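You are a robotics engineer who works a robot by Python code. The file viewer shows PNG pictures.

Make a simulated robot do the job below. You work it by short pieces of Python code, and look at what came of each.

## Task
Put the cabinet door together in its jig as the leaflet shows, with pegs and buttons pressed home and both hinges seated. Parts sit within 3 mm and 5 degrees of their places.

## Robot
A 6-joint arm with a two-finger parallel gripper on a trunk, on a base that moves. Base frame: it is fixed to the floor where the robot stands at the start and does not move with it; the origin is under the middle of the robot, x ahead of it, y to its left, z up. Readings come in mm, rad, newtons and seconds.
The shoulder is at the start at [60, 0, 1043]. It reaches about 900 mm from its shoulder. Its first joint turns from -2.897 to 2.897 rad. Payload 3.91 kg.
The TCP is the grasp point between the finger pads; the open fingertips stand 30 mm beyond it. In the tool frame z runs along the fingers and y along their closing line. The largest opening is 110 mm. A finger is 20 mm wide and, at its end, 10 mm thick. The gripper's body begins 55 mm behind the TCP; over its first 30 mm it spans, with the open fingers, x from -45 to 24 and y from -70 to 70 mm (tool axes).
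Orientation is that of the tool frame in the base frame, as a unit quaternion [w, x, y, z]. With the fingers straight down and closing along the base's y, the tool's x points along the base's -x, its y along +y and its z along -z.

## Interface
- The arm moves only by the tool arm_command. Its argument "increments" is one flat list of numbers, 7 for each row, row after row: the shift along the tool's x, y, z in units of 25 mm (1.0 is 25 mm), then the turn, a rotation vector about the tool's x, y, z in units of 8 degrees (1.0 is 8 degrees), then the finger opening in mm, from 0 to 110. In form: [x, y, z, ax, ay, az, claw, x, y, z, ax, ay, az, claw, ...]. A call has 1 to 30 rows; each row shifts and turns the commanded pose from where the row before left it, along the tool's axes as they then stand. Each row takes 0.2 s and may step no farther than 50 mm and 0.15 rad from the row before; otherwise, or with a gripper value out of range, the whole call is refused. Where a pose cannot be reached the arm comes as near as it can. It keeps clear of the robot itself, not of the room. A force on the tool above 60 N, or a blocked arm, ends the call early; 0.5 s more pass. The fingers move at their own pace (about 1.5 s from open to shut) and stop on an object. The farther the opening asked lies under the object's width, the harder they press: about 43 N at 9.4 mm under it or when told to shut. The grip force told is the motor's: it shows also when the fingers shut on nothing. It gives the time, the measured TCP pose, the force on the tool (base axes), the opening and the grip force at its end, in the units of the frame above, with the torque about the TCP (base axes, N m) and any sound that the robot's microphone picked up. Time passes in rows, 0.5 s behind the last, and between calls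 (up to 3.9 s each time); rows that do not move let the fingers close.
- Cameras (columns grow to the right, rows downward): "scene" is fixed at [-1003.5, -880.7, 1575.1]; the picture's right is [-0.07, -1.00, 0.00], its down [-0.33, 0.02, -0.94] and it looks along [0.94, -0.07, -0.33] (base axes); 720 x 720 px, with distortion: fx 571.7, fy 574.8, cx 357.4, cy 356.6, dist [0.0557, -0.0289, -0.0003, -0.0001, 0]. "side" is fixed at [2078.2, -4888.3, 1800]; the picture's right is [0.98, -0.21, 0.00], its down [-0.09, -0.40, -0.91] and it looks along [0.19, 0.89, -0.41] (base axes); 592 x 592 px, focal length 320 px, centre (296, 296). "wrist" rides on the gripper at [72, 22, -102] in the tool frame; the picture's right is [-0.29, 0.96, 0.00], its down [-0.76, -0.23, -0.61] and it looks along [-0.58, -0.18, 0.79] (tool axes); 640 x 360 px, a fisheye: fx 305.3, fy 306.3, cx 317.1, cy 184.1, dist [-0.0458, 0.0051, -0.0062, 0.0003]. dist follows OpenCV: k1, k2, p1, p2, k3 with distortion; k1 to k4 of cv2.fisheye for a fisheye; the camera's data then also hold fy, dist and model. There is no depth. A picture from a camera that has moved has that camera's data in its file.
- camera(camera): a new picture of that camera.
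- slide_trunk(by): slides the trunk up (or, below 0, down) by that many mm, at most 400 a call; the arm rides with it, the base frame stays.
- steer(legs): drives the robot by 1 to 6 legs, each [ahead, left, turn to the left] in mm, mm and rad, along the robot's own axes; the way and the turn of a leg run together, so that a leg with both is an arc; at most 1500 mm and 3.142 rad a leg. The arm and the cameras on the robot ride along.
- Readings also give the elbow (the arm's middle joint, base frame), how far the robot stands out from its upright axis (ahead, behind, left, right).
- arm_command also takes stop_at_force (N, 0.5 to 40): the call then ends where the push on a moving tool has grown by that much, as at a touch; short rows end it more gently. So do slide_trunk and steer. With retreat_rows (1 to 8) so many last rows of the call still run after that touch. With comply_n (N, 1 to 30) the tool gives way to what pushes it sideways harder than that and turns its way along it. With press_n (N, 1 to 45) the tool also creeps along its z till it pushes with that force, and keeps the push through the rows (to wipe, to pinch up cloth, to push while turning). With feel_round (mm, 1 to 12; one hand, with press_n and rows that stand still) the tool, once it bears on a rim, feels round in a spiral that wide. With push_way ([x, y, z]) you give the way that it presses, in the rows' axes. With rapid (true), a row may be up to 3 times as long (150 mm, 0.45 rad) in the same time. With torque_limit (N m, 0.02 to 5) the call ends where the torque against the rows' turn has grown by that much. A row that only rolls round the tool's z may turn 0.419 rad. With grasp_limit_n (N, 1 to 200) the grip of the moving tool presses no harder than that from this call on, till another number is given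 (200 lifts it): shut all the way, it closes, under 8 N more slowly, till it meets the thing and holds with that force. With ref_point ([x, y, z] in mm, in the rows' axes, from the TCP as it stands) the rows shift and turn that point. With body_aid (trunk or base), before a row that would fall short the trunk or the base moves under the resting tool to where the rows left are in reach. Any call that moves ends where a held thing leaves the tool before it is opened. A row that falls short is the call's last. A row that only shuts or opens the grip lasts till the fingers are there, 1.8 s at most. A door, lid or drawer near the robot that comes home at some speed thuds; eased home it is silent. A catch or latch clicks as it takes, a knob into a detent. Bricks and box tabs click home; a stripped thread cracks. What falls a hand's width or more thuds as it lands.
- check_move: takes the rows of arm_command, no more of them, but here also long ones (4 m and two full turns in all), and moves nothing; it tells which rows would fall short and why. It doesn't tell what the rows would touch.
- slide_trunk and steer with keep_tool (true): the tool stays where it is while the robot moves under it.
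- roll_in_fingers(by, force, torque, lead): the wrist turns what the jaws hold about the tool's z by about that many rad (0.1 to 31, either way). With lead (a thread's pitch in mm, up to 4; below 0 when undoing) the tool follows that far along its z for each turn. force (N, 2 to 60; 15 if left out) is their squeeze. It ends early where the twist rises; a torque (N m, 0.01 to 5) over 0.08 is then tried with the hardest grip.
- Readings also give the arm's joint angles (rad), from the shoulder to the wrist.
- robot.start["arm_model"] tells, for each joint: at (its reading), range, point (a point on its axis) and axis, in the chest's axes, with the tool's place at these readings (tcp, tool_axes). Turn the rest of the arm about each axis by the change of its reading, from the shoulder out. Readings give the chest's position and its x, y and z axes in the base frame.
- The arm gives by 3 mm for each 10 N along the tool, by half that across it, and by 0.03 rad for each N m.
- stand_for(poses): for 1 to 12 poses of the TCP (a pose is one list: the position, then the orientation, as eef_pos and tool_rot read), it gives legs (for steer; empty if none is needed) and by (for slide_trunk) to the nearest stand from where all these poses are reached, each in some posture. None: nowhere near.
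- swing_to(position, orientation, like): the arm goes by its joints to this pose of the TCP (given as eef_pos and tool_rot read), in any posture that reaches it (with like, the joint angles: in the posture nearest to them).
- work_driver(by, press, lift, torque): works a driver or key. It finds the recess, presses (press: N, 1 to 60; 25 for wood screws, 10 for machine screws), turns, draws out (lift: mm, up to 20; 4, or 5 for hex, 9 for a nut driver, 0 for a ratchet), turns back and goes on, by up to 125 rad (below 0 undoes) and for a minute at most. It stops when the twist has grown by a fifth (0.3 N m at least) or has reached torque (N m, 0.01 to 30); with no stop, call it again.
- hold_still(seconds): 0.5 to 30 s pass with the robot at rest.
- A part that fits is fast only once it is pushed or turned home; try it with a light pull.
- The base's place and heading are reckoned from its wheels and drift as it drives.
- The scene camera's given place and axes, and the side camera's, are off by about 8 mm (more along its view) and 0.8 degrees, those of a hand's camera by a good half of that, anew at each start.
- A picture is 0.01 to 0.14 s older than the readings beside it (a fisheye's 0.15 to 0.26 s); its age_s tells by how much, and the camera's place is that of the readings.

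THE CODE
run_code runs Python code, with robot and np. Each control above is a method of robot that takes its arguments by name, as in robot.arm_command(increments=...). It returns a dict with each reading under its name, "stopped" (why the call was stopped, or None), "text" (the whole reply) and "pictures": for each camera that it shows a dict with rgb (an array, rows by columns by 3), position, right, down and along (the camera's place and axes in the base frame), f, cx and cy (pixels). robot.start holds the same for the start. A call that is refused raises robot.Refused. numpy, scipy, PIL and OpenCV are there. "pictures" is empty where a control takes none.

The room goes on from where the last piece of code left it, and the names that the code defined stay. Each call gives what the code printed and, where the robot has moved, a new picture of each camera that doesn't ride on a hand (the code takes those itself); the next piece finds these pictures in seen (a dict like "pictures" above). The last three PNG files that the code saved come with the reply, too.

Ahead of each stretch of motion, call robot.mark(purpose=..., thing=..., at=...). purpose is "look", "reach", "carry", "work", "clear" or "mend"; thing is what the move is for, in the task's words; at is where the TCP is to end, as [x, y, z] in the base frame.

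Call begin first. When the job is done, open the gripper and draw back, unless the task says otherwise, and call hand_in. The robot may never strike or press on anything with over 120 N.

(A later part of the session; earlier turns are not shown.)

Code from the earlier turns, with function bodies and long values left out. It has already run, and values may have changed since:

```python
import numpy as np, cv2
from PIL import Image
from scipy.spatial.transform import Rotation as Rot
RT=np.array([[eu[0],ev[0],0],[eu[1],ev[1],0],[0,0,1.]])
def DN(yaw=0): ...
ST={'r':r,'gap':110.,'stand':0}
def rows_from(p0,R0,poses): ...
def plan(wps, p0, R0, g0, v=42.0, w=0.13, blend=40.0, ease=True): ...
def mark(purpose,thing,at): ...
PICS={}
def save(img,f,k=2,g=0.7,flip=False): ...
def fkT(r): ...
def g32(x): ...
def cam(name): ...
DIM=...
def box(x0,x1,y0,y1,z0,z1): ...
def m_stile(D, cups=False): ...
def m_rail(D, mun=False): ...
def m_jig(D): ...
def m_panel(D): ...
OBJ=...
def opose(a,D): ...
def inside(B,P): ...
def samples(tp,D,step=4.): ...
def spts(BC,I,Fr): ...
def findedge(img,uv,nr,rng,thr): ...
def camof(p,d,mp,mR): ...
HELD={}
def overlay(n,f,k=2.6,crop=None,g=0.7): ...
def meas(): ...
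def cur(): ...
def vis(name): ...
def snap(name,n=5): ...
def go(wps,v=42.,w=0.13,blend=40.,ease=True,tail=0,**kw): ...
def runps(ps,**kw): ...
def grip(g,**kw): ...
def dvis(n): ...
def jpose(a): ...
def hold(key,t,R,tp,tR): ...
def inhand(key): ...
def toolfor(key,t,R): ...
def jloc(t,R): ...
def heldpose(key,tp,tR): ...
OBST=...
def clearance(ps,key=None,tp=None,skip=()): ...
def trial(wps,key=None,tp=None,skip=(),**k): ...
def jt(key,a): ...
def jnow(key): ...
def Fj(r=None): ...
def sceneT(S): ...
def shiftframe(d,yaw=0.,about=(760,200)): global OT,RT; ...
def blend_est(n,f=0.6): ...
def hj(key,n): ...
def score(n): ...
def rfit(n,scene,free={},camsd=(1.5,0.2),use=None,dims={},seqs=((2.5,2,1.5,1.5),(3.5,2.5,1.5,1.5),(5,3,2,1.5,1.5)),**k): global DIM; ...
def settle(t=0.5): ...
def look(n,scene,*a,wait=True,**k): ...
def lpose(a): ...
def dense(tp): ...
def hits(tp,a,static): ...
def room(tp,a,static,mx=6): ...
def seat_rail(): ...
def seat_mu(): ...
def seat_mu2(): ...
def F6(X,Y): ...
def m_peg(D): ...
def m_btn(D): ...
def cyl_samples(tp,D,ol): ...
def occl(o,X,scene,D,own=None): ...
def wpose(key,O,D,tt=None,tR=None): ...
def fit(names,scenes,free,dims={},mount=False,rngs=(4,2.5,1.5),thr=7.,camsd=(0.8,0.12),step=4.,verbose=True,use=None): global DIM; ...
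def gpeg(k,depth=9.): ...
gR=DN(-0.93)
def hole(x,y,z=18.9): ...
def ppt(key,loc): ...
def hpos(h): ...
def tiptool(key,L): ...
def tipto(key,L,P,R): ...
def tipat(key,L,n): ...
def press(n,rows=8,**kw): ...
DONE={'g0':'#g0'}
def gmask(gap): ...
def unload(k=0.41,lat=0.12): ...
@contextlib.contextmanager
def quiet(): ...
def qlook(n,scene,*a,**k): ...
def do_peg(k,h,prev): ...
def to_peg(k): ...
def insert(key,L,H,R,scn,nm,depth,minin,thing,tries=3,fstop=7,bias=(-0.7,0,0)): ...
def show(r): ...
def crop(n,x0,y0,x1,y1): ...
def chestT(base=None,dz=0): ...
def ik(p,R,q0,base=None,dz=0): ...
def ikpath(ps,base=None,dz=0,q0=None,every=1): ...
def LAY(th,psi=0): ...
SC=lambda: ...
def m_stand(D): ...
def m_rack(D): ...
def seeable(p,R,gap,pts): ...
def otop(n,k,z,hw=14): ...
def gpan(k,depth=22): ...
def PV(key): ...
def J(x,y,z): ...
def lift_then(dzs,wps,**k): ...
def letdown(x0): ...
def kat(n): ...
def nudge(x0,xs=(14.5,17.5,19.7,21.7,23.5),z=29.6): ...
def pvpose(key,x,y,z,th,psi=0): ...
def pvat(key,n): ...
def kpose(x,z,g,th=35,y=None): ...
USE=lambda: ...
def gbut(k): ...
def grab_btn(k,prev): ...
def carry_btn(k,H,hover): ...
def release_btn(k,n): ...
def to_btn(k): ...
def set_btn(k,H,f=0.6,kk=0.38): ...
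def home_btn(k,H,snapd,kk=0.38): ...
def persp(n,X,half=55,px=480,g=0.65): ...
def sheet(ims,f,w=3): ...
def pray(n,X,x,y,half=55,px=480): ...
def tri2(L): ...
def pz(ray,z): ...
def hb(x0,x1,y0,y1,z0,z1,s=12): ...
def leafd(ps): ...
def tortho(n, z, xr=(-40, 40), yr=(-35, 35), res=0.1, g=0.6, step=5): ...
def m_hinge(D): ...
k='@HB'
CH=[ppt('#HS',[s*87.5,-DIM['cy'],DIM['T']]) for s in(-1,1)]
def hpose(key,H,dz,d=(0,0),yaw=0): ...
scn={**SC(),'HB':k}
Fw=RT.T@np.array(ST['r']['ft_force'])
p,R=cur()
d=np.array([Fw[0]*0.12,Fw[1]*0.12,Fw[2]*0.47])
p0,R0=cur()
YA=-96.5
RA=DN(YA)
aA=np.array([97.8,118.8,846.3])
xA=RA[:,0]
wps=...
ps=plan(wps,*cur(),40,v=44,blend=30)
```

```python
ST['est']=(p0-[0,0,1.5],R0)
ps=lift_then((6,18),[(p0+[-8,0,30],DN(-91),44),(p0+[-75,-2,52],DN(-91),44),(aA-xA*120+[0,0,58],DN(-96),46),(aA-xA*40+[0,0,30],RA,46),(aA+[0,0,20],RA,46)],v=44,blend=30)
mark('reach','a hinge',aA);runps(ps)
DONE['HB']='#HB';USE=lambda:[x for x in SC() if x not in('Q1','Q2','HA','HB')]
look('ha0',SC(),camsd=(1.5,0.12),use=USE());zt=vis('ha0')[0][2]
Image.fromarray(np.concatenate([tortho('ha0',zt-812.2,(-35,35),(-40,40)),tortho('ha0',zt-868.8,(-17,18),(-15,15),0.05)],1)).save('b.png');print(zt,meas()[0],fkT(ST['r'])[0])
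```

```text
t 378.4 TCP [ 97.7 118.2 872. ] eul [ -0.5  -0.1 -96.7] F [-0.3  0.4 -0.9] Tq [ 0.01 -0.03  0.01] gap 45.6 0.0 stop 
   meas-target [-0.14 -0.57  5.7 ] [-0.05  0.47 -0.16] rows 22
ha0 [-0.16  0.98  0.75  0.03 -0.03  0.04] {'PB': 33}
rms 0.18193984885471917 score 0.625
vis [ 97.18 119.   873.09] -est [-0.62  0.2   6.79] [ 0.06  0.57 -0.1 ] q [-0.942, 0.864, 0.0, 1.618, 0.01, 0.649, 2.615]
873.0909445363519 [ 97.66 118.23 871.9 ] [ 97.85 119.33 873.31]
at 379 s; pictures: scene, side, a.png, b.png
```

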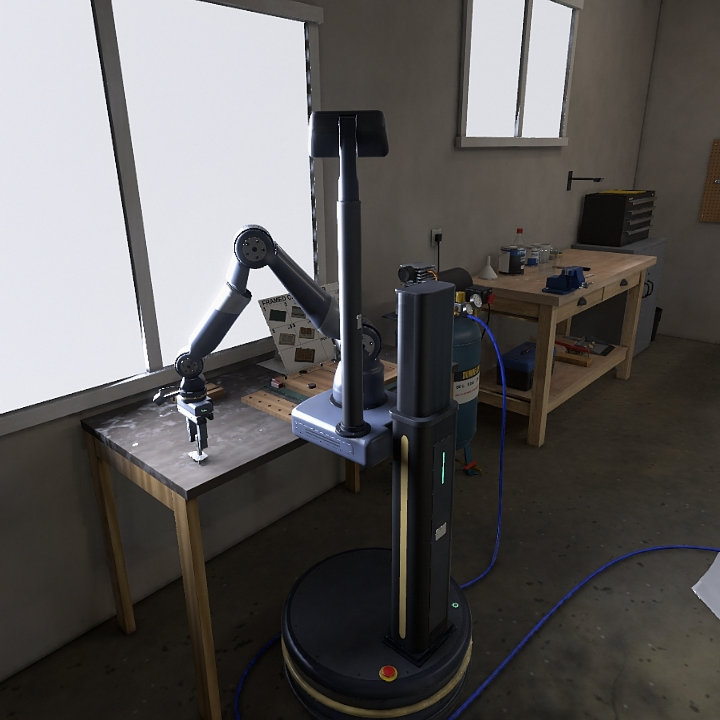

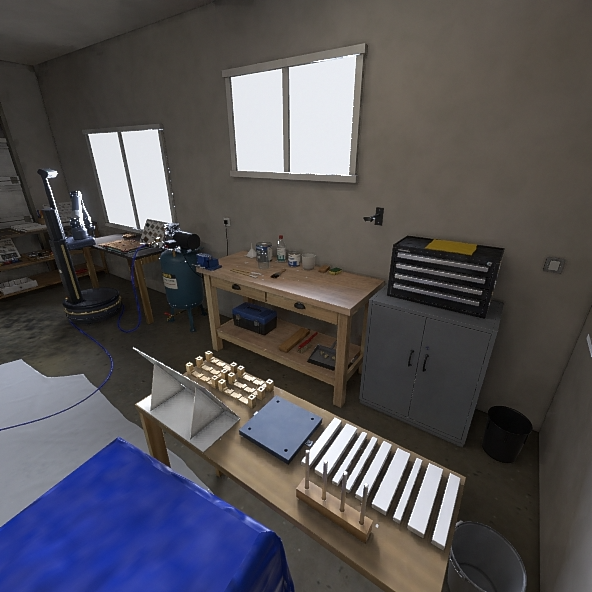

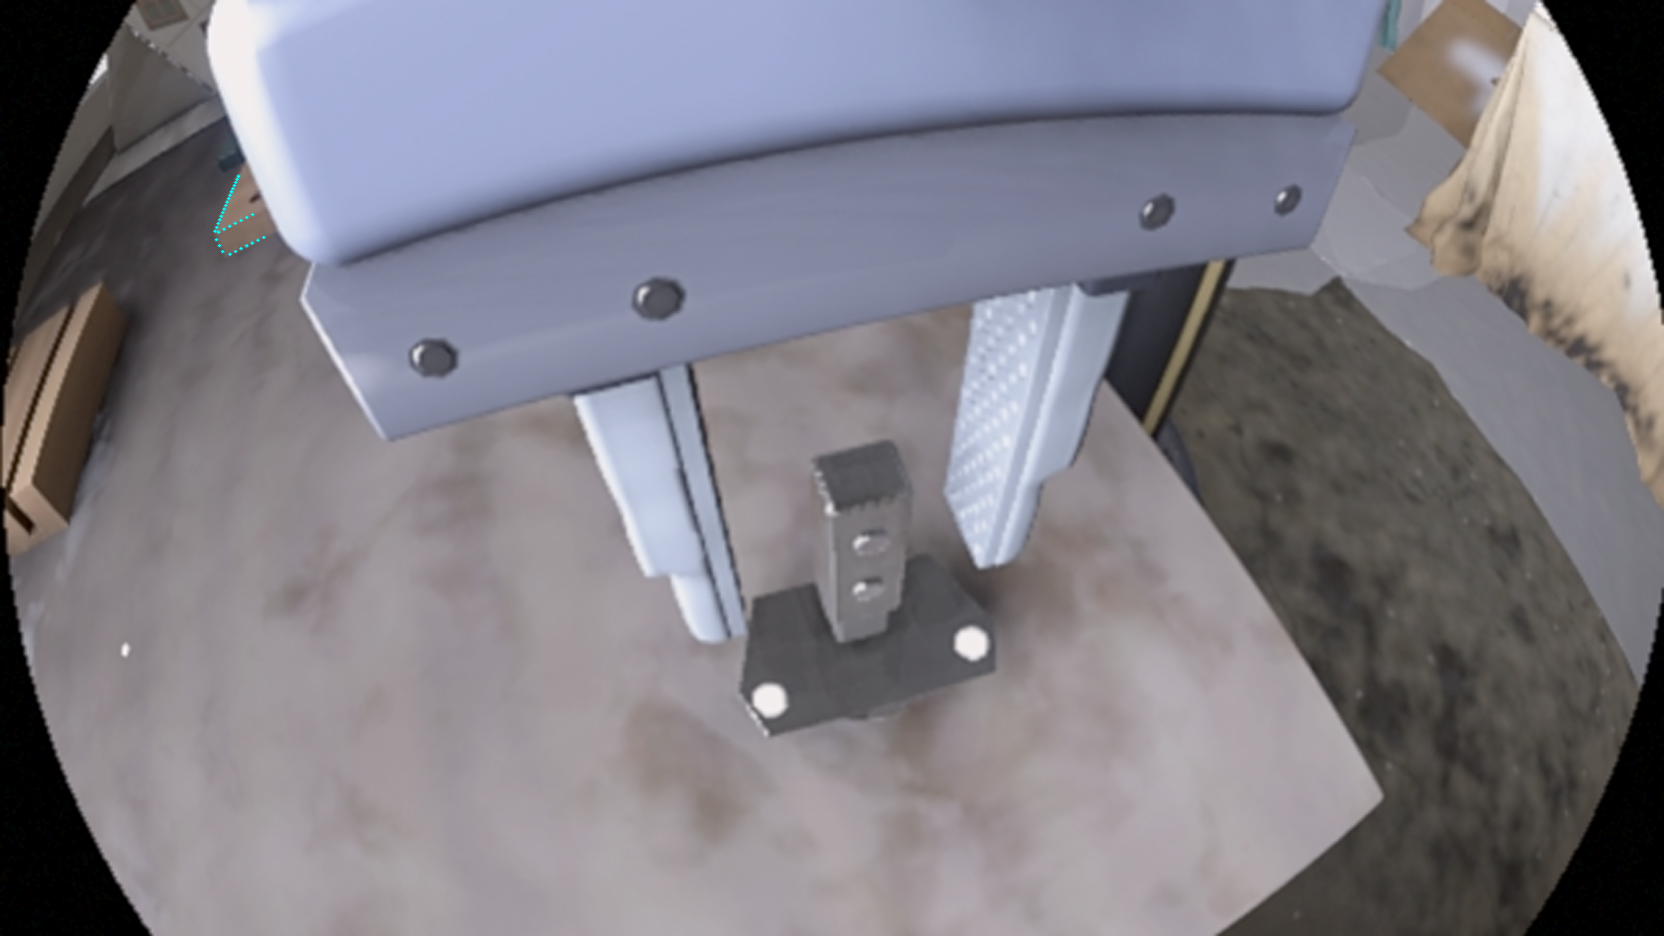

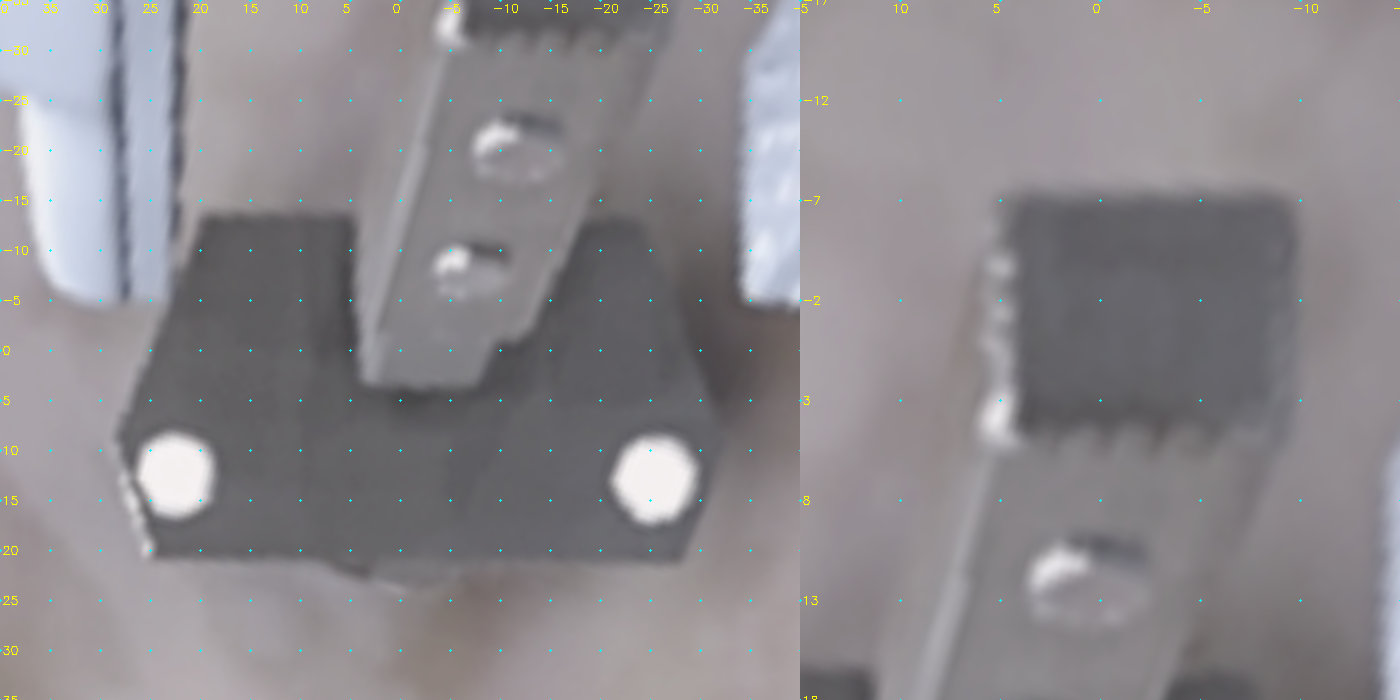

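```python
t,R=vis('ha0');pl=t+R@np.array([-1.2,-1.6,60.9]);RA=DN(-97.15);aA=pl+[0,0,34.3]-RA@np.array([0,-0.5,0]);print(pl,aA)
ST['est']=(t-[0,0,0.3],Rot.from_matrix([R,DN(-96.5)]).mean([0.7,0.3]).as_matrix())
go([(aA,RA,46)],v=9);grip(0)
look('ha1',SC(),camsd=(1.5,0.12),use=USE(),wait=False);zt=vis('ha1')[0][2];print(zt-812.2)
Image.fromarray(tortho('ha1',zt-812.2,(-25,35),(-40,40),res=0.07)).save('b.png')
```

```text
[ 97.58 117.35 812.18] [ 97.64 117.84 846.48]
t 380.1 TCP [ 98.9 116.5 844.6] eul [ -0.3   0.3 -97.2] F [-0.3 -0.3 -0.2] Tq [ 0.03 -0.01 -0.03] gap 45.6 0.1 stop 
   meas-target [ 1.24 -1.37 -1.88] [ 0.29  0.22 -0.02] rows 4
t 380.8 TCP [ 99.2 116.4 844.2] eul [ -0.1   0.2 -97.2] F [ 0.1 -0.4 -0.3] Tq [ 0.   -0.04  0.02] gap 15.3 43.1 stop 
   meas-target [ 1.6  -1.43 -2.28] [ 0.22  0.08 -0.02] rows 1
ha1 [ 0.04  0.99  1.43  0.04 -0.05  0.03] {'PB': 43}
rms 0.21964457506372564 score 0.626
vis [ 98.65 117.7  845.93] -est [ 1.01 -0.14 -0.56] [0.27 0.01 0.04] q [-0.948, 0.929, 0.0, 1.613, -0.005, 0.597, 2.642]
33.725028275520344
at 381 s; pictures: scene, side, a.png, b.png
```

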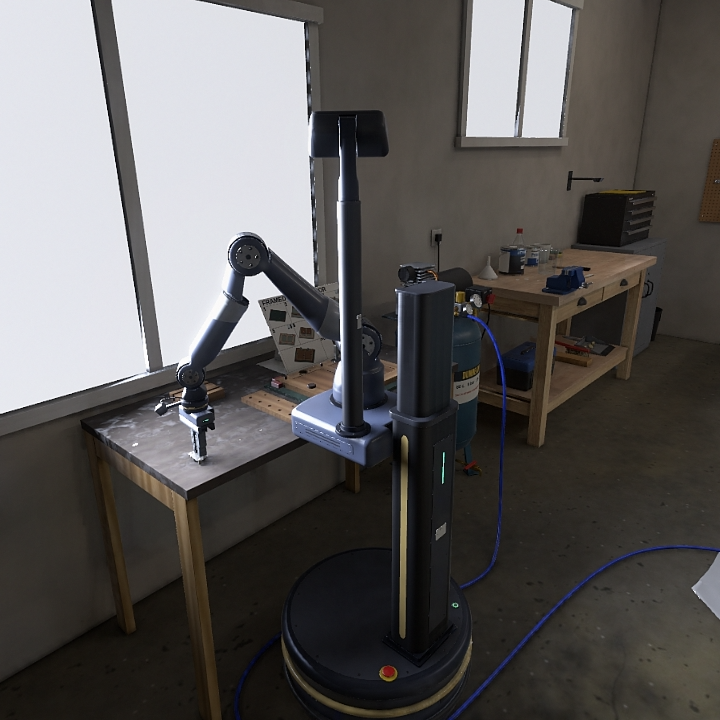

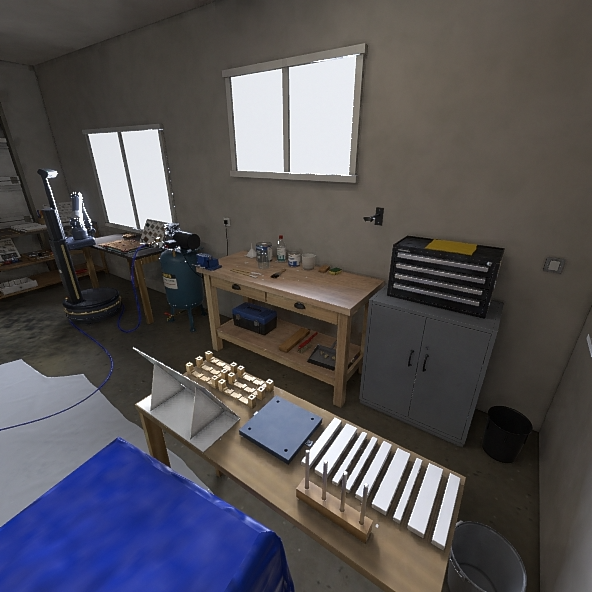

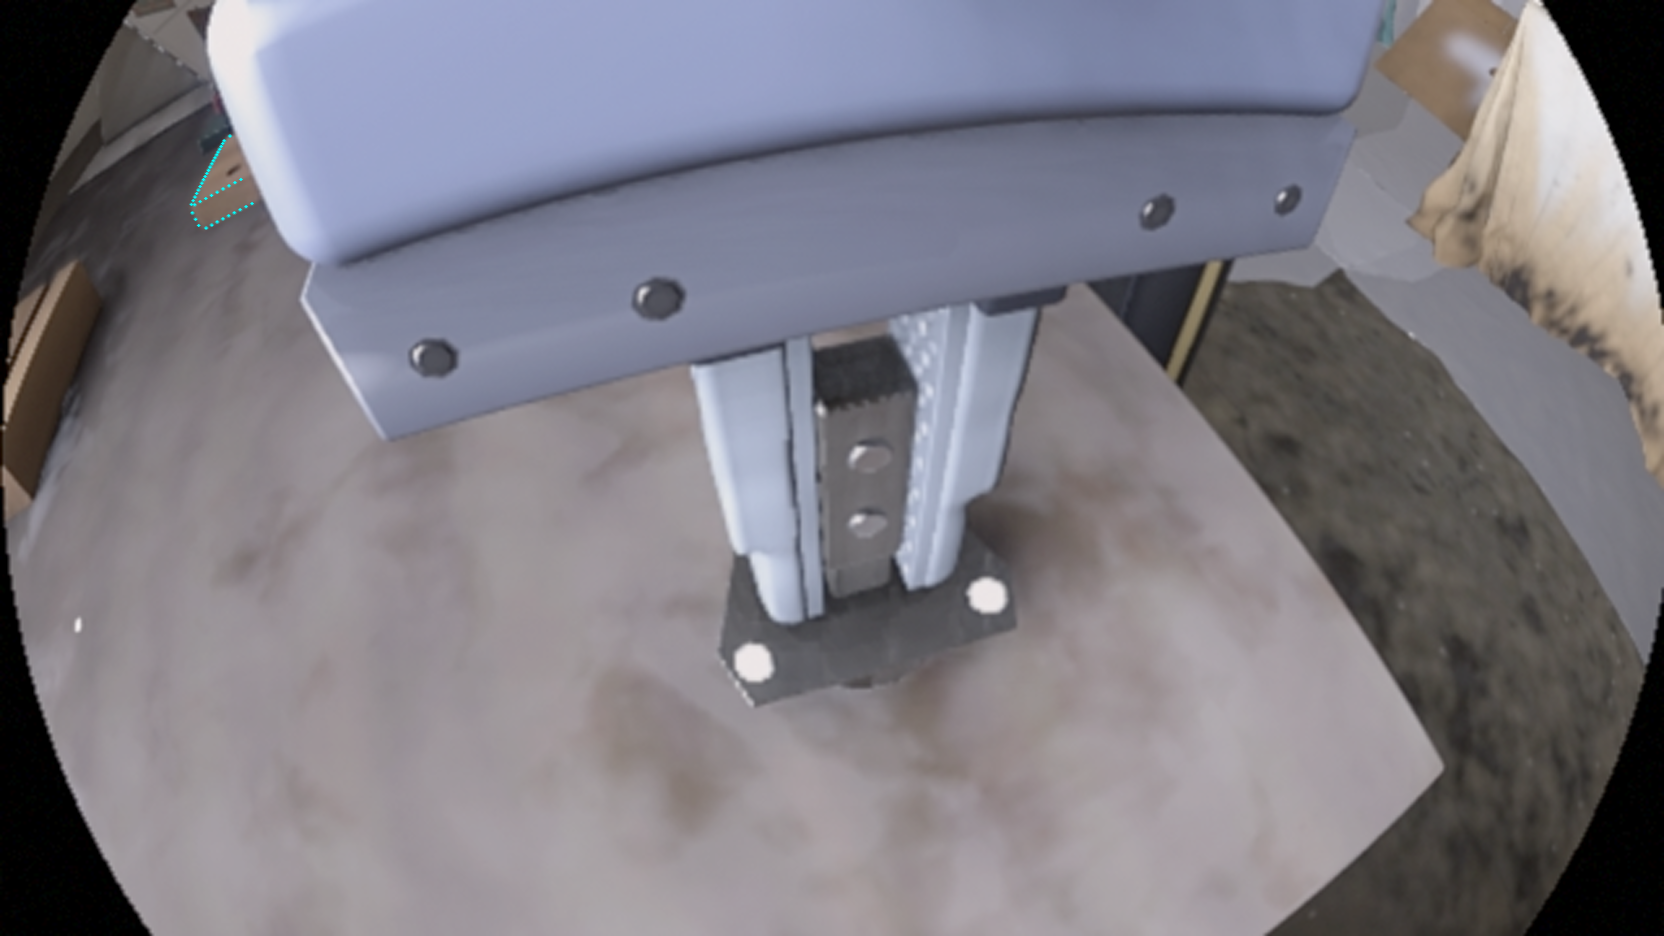

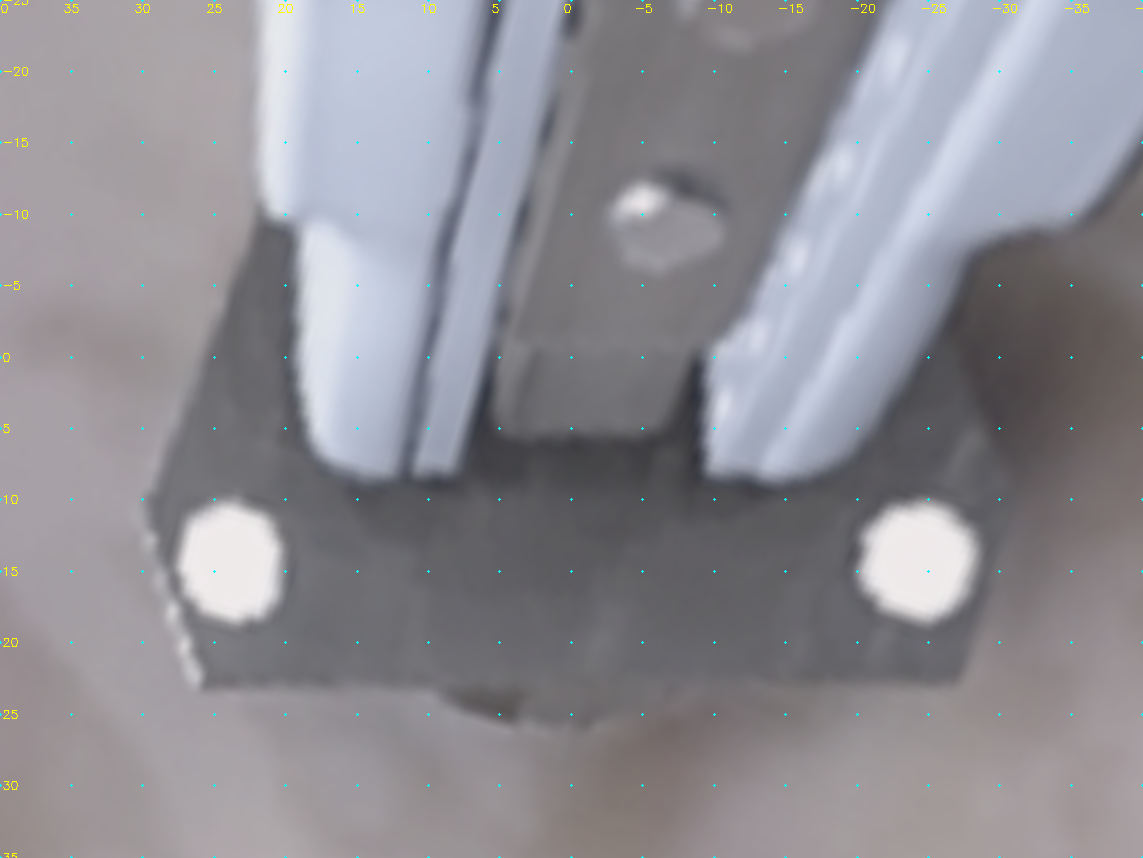

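```python
k='@HA';HELD[k]=DN(0).T.copy();OBJ[k]=[5.1,-0.2,35.7,0,0,0]
p0,R0=cur();end=hpose(k,CH[1],20)
wps=[(p0+[12,6,56],R0),((380,240,914),DN(-45)),(end[0]+[-28,-8,22],DN(-2)),end]
ps=lift_then((8,),wps,v=42,w=0.135,blend=30);clearance(ps,k,'HA');print(min(leafd(ps)));c=robot.check_move(increments=rows_from(*cur(),ps));print(c['text'])
print([(int(p[0]),int(heldpose(k,p,R)[0][2]-11.8)) for p,R,g in ps])
if 'every row' in c['text']:
    mark('carry','a hinge',hpose(k,CH[1],0)[0]);runps(ps)
    scn={**SC(),'HA':k}
    look('ha2',scn,camsd=(2.5,0.25),use=USE(),seqs=((6,4,2.5,1.5,1.5),(4,2.5,1.5,1.5),(2.5,2,1.5,1.5)))
    print(heldpose(k,*vis('ha2'))[0]-CH[1])
    Image.fromarray(np.concatenate([tortho('ha2',33.7,(-10,40),(-35,35),res=0.1),tortho('ha2',vis('ha2')[0][2]-829.1,(-10,40),(-35,35),res=0.1)],1)).save('b.png')
    t,R=vis('ha2');print([R.T@(ppt('#HS',[x,y,DIM['T']])-t) for x,y in((87.5,-DIM['cy']),(63.5,-DIM['hy']),(111.5,-DIM['hy']))])
```

```text
clearance {'pegs': (39, 12), 'rack': (154, 11), 'frame': (0, 17), 'sill': (241, 17), 'window': (255, 17), 'chest': (127, 4), 'armbase': (201, 4), 'leaflet': (63, 17)}
85
every row is in reach
[(98, 806), (104, 828), (126, 854), (163, 856), (201, 858), (238, 860), (276, 861), (313, 863), (351, 865), (389, 866), (427, 865), (466, 864), (505, 863), (544, 862), (583, 860), (622, 859), (659, 848), (673, 837)]
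t 385.7 TCP [672.4 332.9 883.3] eul [-0.4 -0.1 -0.8] F [ 0.6 -0.4 -0.8] Tq [-0.02  0.02  0.01] gap 15.2 43.2 stop 
   meas-target [-0.73  0.44 -1.51] [-0.41 -0.08  0.17] rows 18
ha2 [ 0.29 -0.43 -0.2   0.09  0.1  -0.08] {'jig': 113, 'HS': 126, 'RR': 45, 'LR': 46, 'MU': 62, 'PB': 34, 'g0': 22, 'g1': 21, 'g2': 22, 'k1': 46}
rms 0.3062960561907141 score 0.523
vis [672.96 332.55 882.77] -est [-0.17  0.05 -2.04] [-0.31 -0.    0.1 ] q [0.424, 0.984, 0.0, 1.293, -0.005, 0.867, -0.414]
   held in jig frame [-87.67 128.18  36.85  -0.31  -0.01   0.1 ]
[-0.16 -0.15 17.99]
[array([ 4.85, -0.36, 53.69]), array([ 14.45, -24.34,  53.74]), array([14.35, 23.66, 53.74])]
at 386 s; pictures: scene, side, a.png, b.png
```

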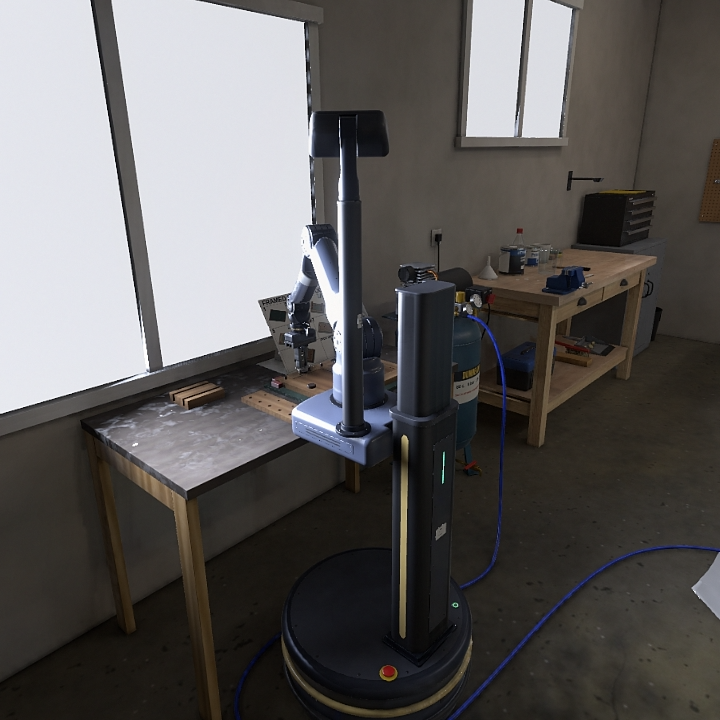

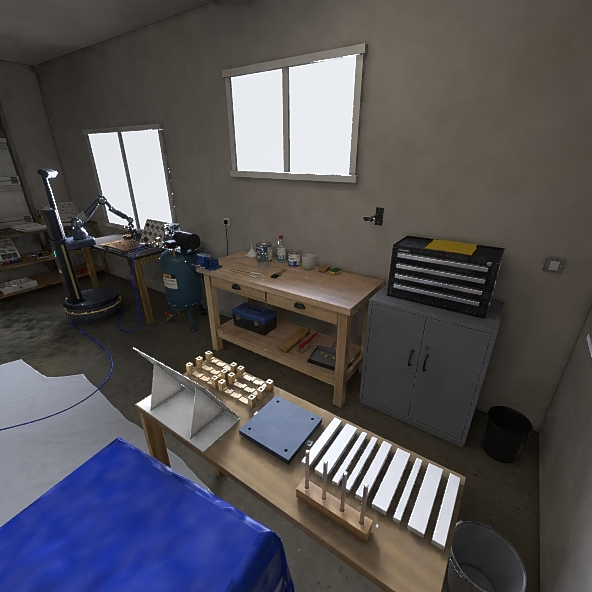

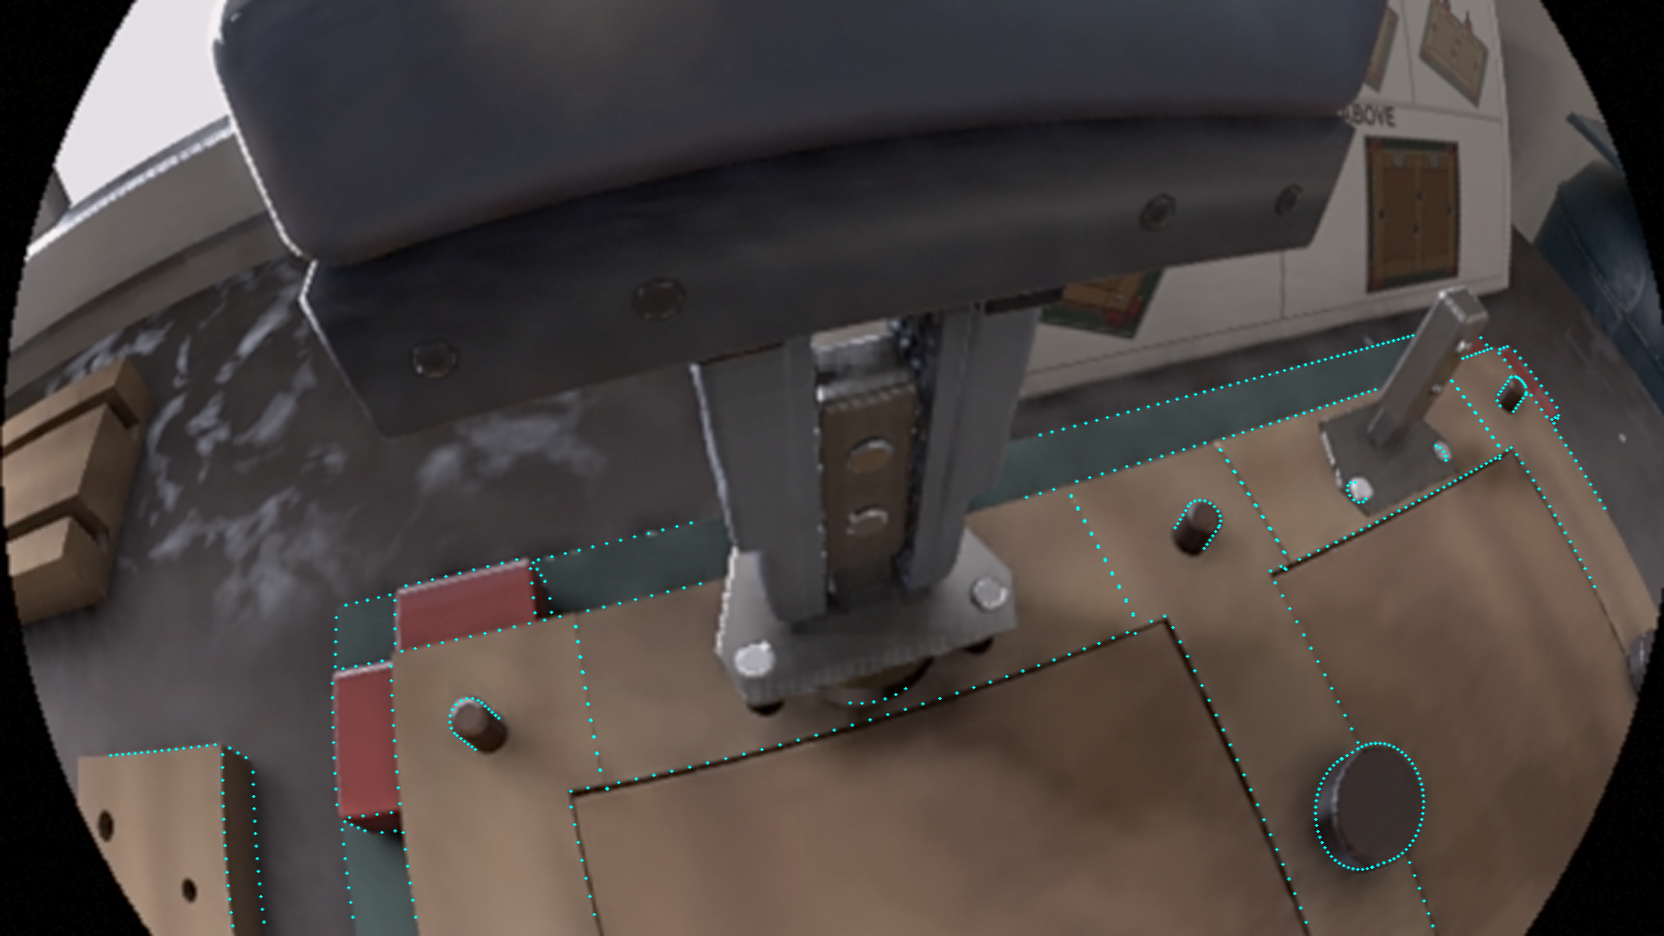

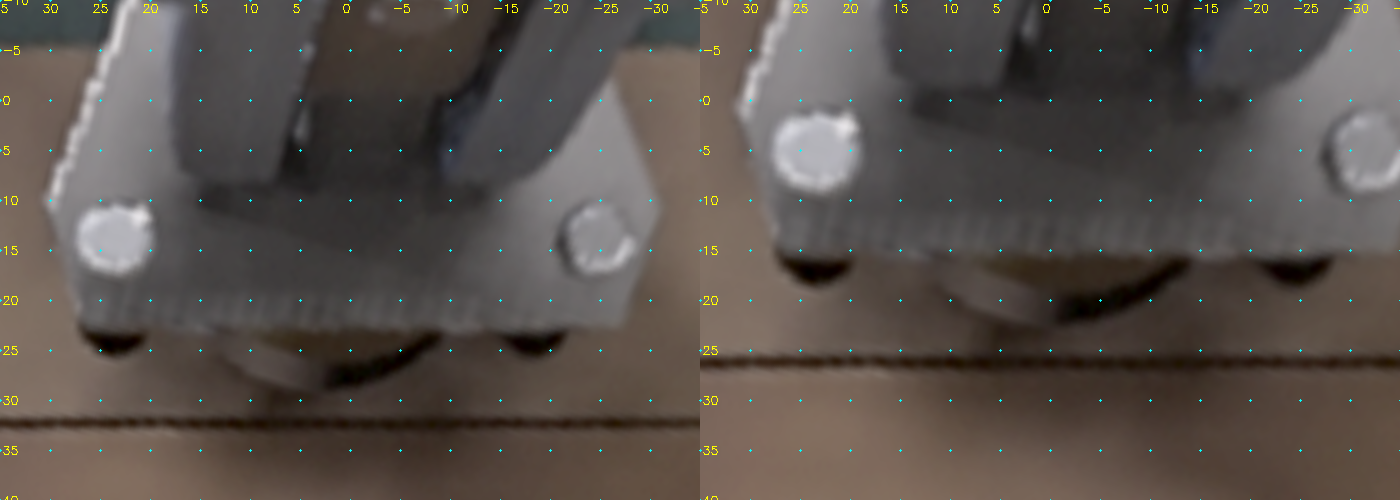

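```python
blend_est('ha2',0.6)
mark('work','a hinge',hpose(k,CH[1],0)[0])
r=go([hpose(k,CH[1],13.0,(-0.1,0)),hpose(k,CH[1],-2.5,(-0.1,0))],v=2.6,blend=0.3,ease=False,stop_at_force=7)
qlook('ha3',scn,use=USE(),wait=False);d=heldpose(k,*vis('ha3'))[0]-CH[1];print(d)
if d[2]<3:
    r=press(26,6);look('ha4',scn,use=USE(),wait=False);print(heldpose(k,*vis('ha4'))[0]-CH[1])
    Image.fromarray(np.concatenate([tortho(n,33.7,(-10,40),(-35,35),res=0.1) for n in('ha3','ha4')],1)).save('b.png')
```

```text
t 388.8 TCP [673.4 331.1 865.6] eul [ 0.   0.  -0.8] F [ 0.9  1.4 -0.3] Tq [ 0.1  -0.04 -0.04] gap 15.2 42.7 stop stopped in row 9: the force on the tool changed by as much a
   meas-target [ 0.38 -1.39  3.29] [0.   0.   0.12] rows 9
   ha3 rms 0.31899984717708535 score 0.522 vis [673.44 331.3  865.2 ] -est [ 0.02  0.18 -0.4 ] [ 0.07  0.1  -0.1 ] [ 0.21 -0.03 -0.19  0.09  0.11 -0.06]
[ 0.25 -1.16  0.38]
t 390.2 TCP [673.4 331.  865.6] eul [-0.  -0.1 -0.7] F [ 0.1 -1.2 23.2] Tq [-0.11  0.08 -0.04] gap 15.2 43.2 stop 
   meas-target [-0.02 -0.33  0.4 ] [-0.11 -0.21  0.25] rows 6
ha4 [ 0.24  0.08 -0.2   0.15  0.12 -0.12] {'jig': 104, 'HS': 139, 'RR': 48, 'LR': 41, 'MU': 65, 'PB': 28, 'g0': 22, 'g1': 22, 'g2': 20, 'k1': 52}
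rms 0.31886199961985495 score 0.518
vis [673.42 331.23 865.12] -est [-0.    0.26 -0.48] [ 0.2   0.14 -0.22] q [0.428, 1.019, 0.0, 1.295, 0.002, 0.826, -0.419]
   held in jig frame [-87.22 127.16  19.15   0.16   0.03   0.06]
[ 0.27 -1.17  0.3 ]
at 390 s; pictures: scene, side, a.png, b.png
```

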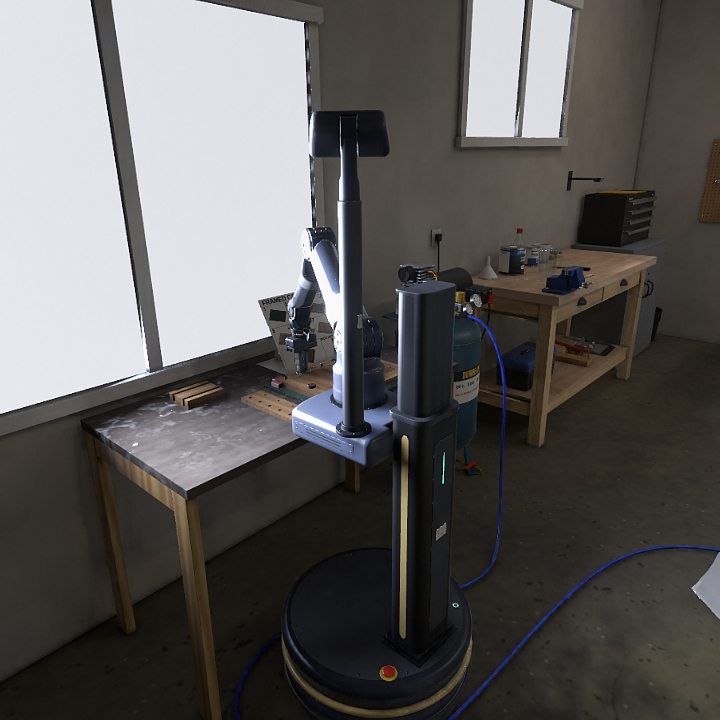

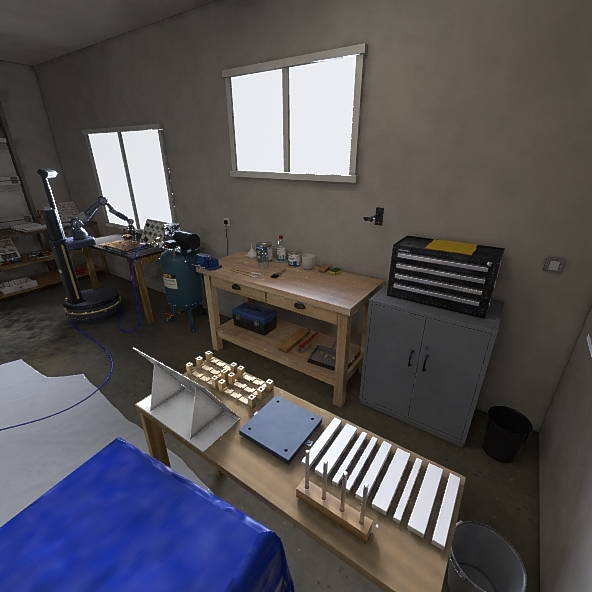

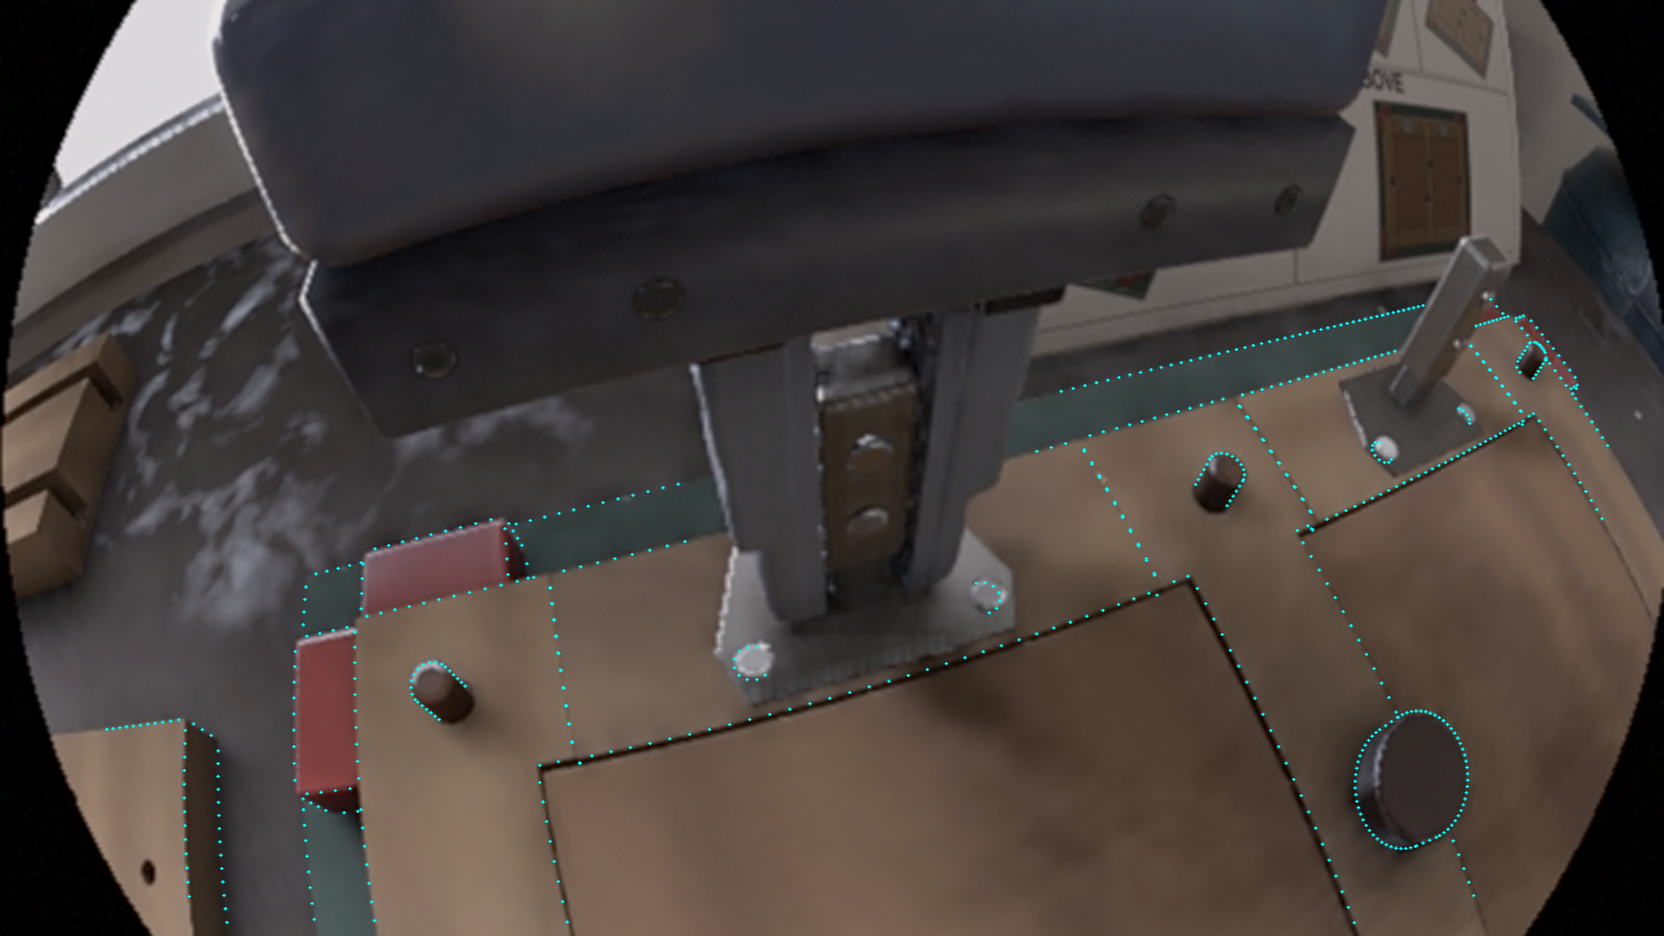

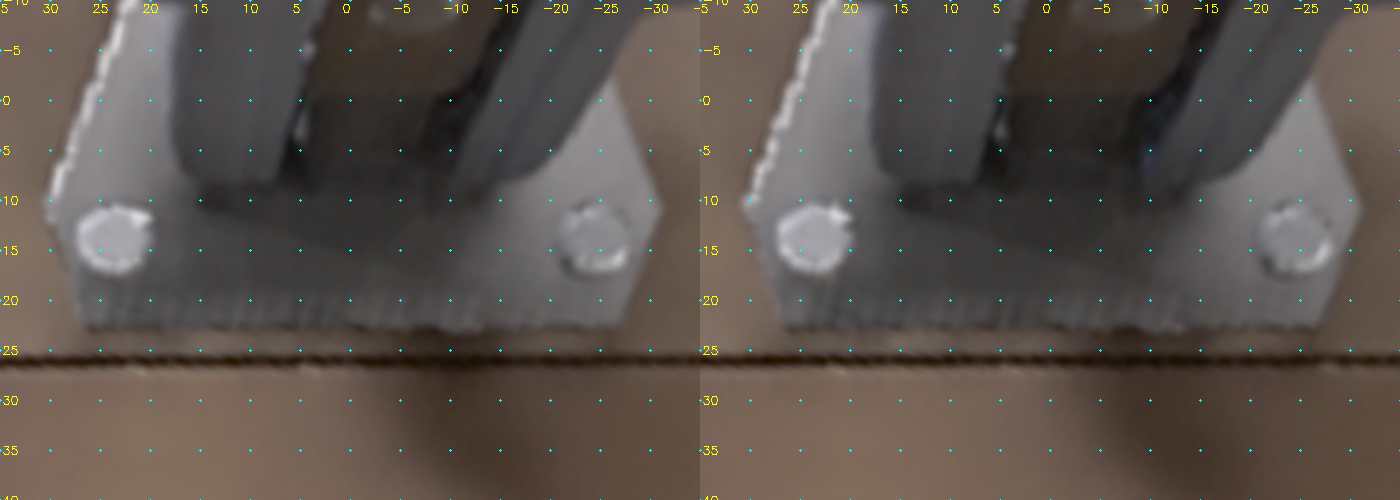

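```python
a=jloc(*heldpose(k,*vis('ha4')));OBJ['#HA']=[a[0],a[1],DIM['T'],0,0,0];DONE['HA']='#HA'
Fw=RT.T@np.array(ST['r']['ft_force']);p,R=cur();d=np.array([Fw[0]*0.12,Fw[1]*0.12,Fw[2]*0.37])
home=np.array([752,112,1050.]);mark('clear','a hinge',home)
runps([(p+d*f,R,0) for f in(0.4,0.8)]+[(p+d,R,46)]*2)
ST['est']=None;p0,R0=cur()
ps=lift_then((7,20),[(p0+[0,-6,40],gR,60),(p0+[4,-55,85],gR,90),(home,gR,90)],blend=30);clearance(ps);print(min(leafd(ps)));c=robot.check_move(increments=rows_from(*cur(),ps));print(c['text'])
if 'every row' in c['text']:
    runps(ps)
    look('fin',SC(),camsd=(3,0.3),use=USE(),seqs=((6,4,2.5,1.5,1.5),(4,2.5,1.5,1.5),(2.5,2,1.5,1.5)))
    save(PICS['fin']['rgb'],'b.png',2.6,flip=True)
```

```text
t 391.2 TCP [672.9 331.5 860.7] eul [-0.  -0.1 -0.7] F [ 0.9 -0.1  0.9] Tq [-0.03  0.01 -0.01] gap 46.2 0.0 stop 
   meas-target [ -0.51   0.37 -13.01] [-0.2  -0.14  0.22] rows 4
clearance {'pegs': (147, 3), 'rack': (232, 0), 'frame': (0, 0), 'sill': (239, 0), 'window': (257, 1), 'chest': (169, 10), 'armbase': (193, 10), 'leaflet': (66, 0)}
77
every row is in reach
t 394.6 TCP [ 749.7  111.5 1050.5] eul [-0.3 -0.  -1.3] F [0.6 0.8 0.1] Tq [ 0.01 -0.02  0.  ] gap 89.9 0.1 stop 
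   meas-target [-2.26 -0.51  0.5 ] [-0.26 -0.02 -0.35] rows 11
fin [-1.05  1.54  1.41 -0.09 -0.04 -0.28] {'jig': 198, 'PS': 183, 'HS': 109, 'RR': 85, 'LR': 118, 'MU': 155, 'PB': 155, 'g1': 21, 'g2': 23, 'g3': 20, 'g4': 22, 'k0': 20, 'k1': 68, 'k2': 69, 'k3': 68}
rms 0.3204324003449512 score 0.59
vis [ 749.63  112.74 1051.92] -est [-2.37  0.74  1.92] [-0.32 -0.03 -0.6 ] q [0.855, 0.4, 0.0, 1.693, -0.002, 1.051, -0.838]
at 395 s; pictures: scene, side, a.png, b.png
```

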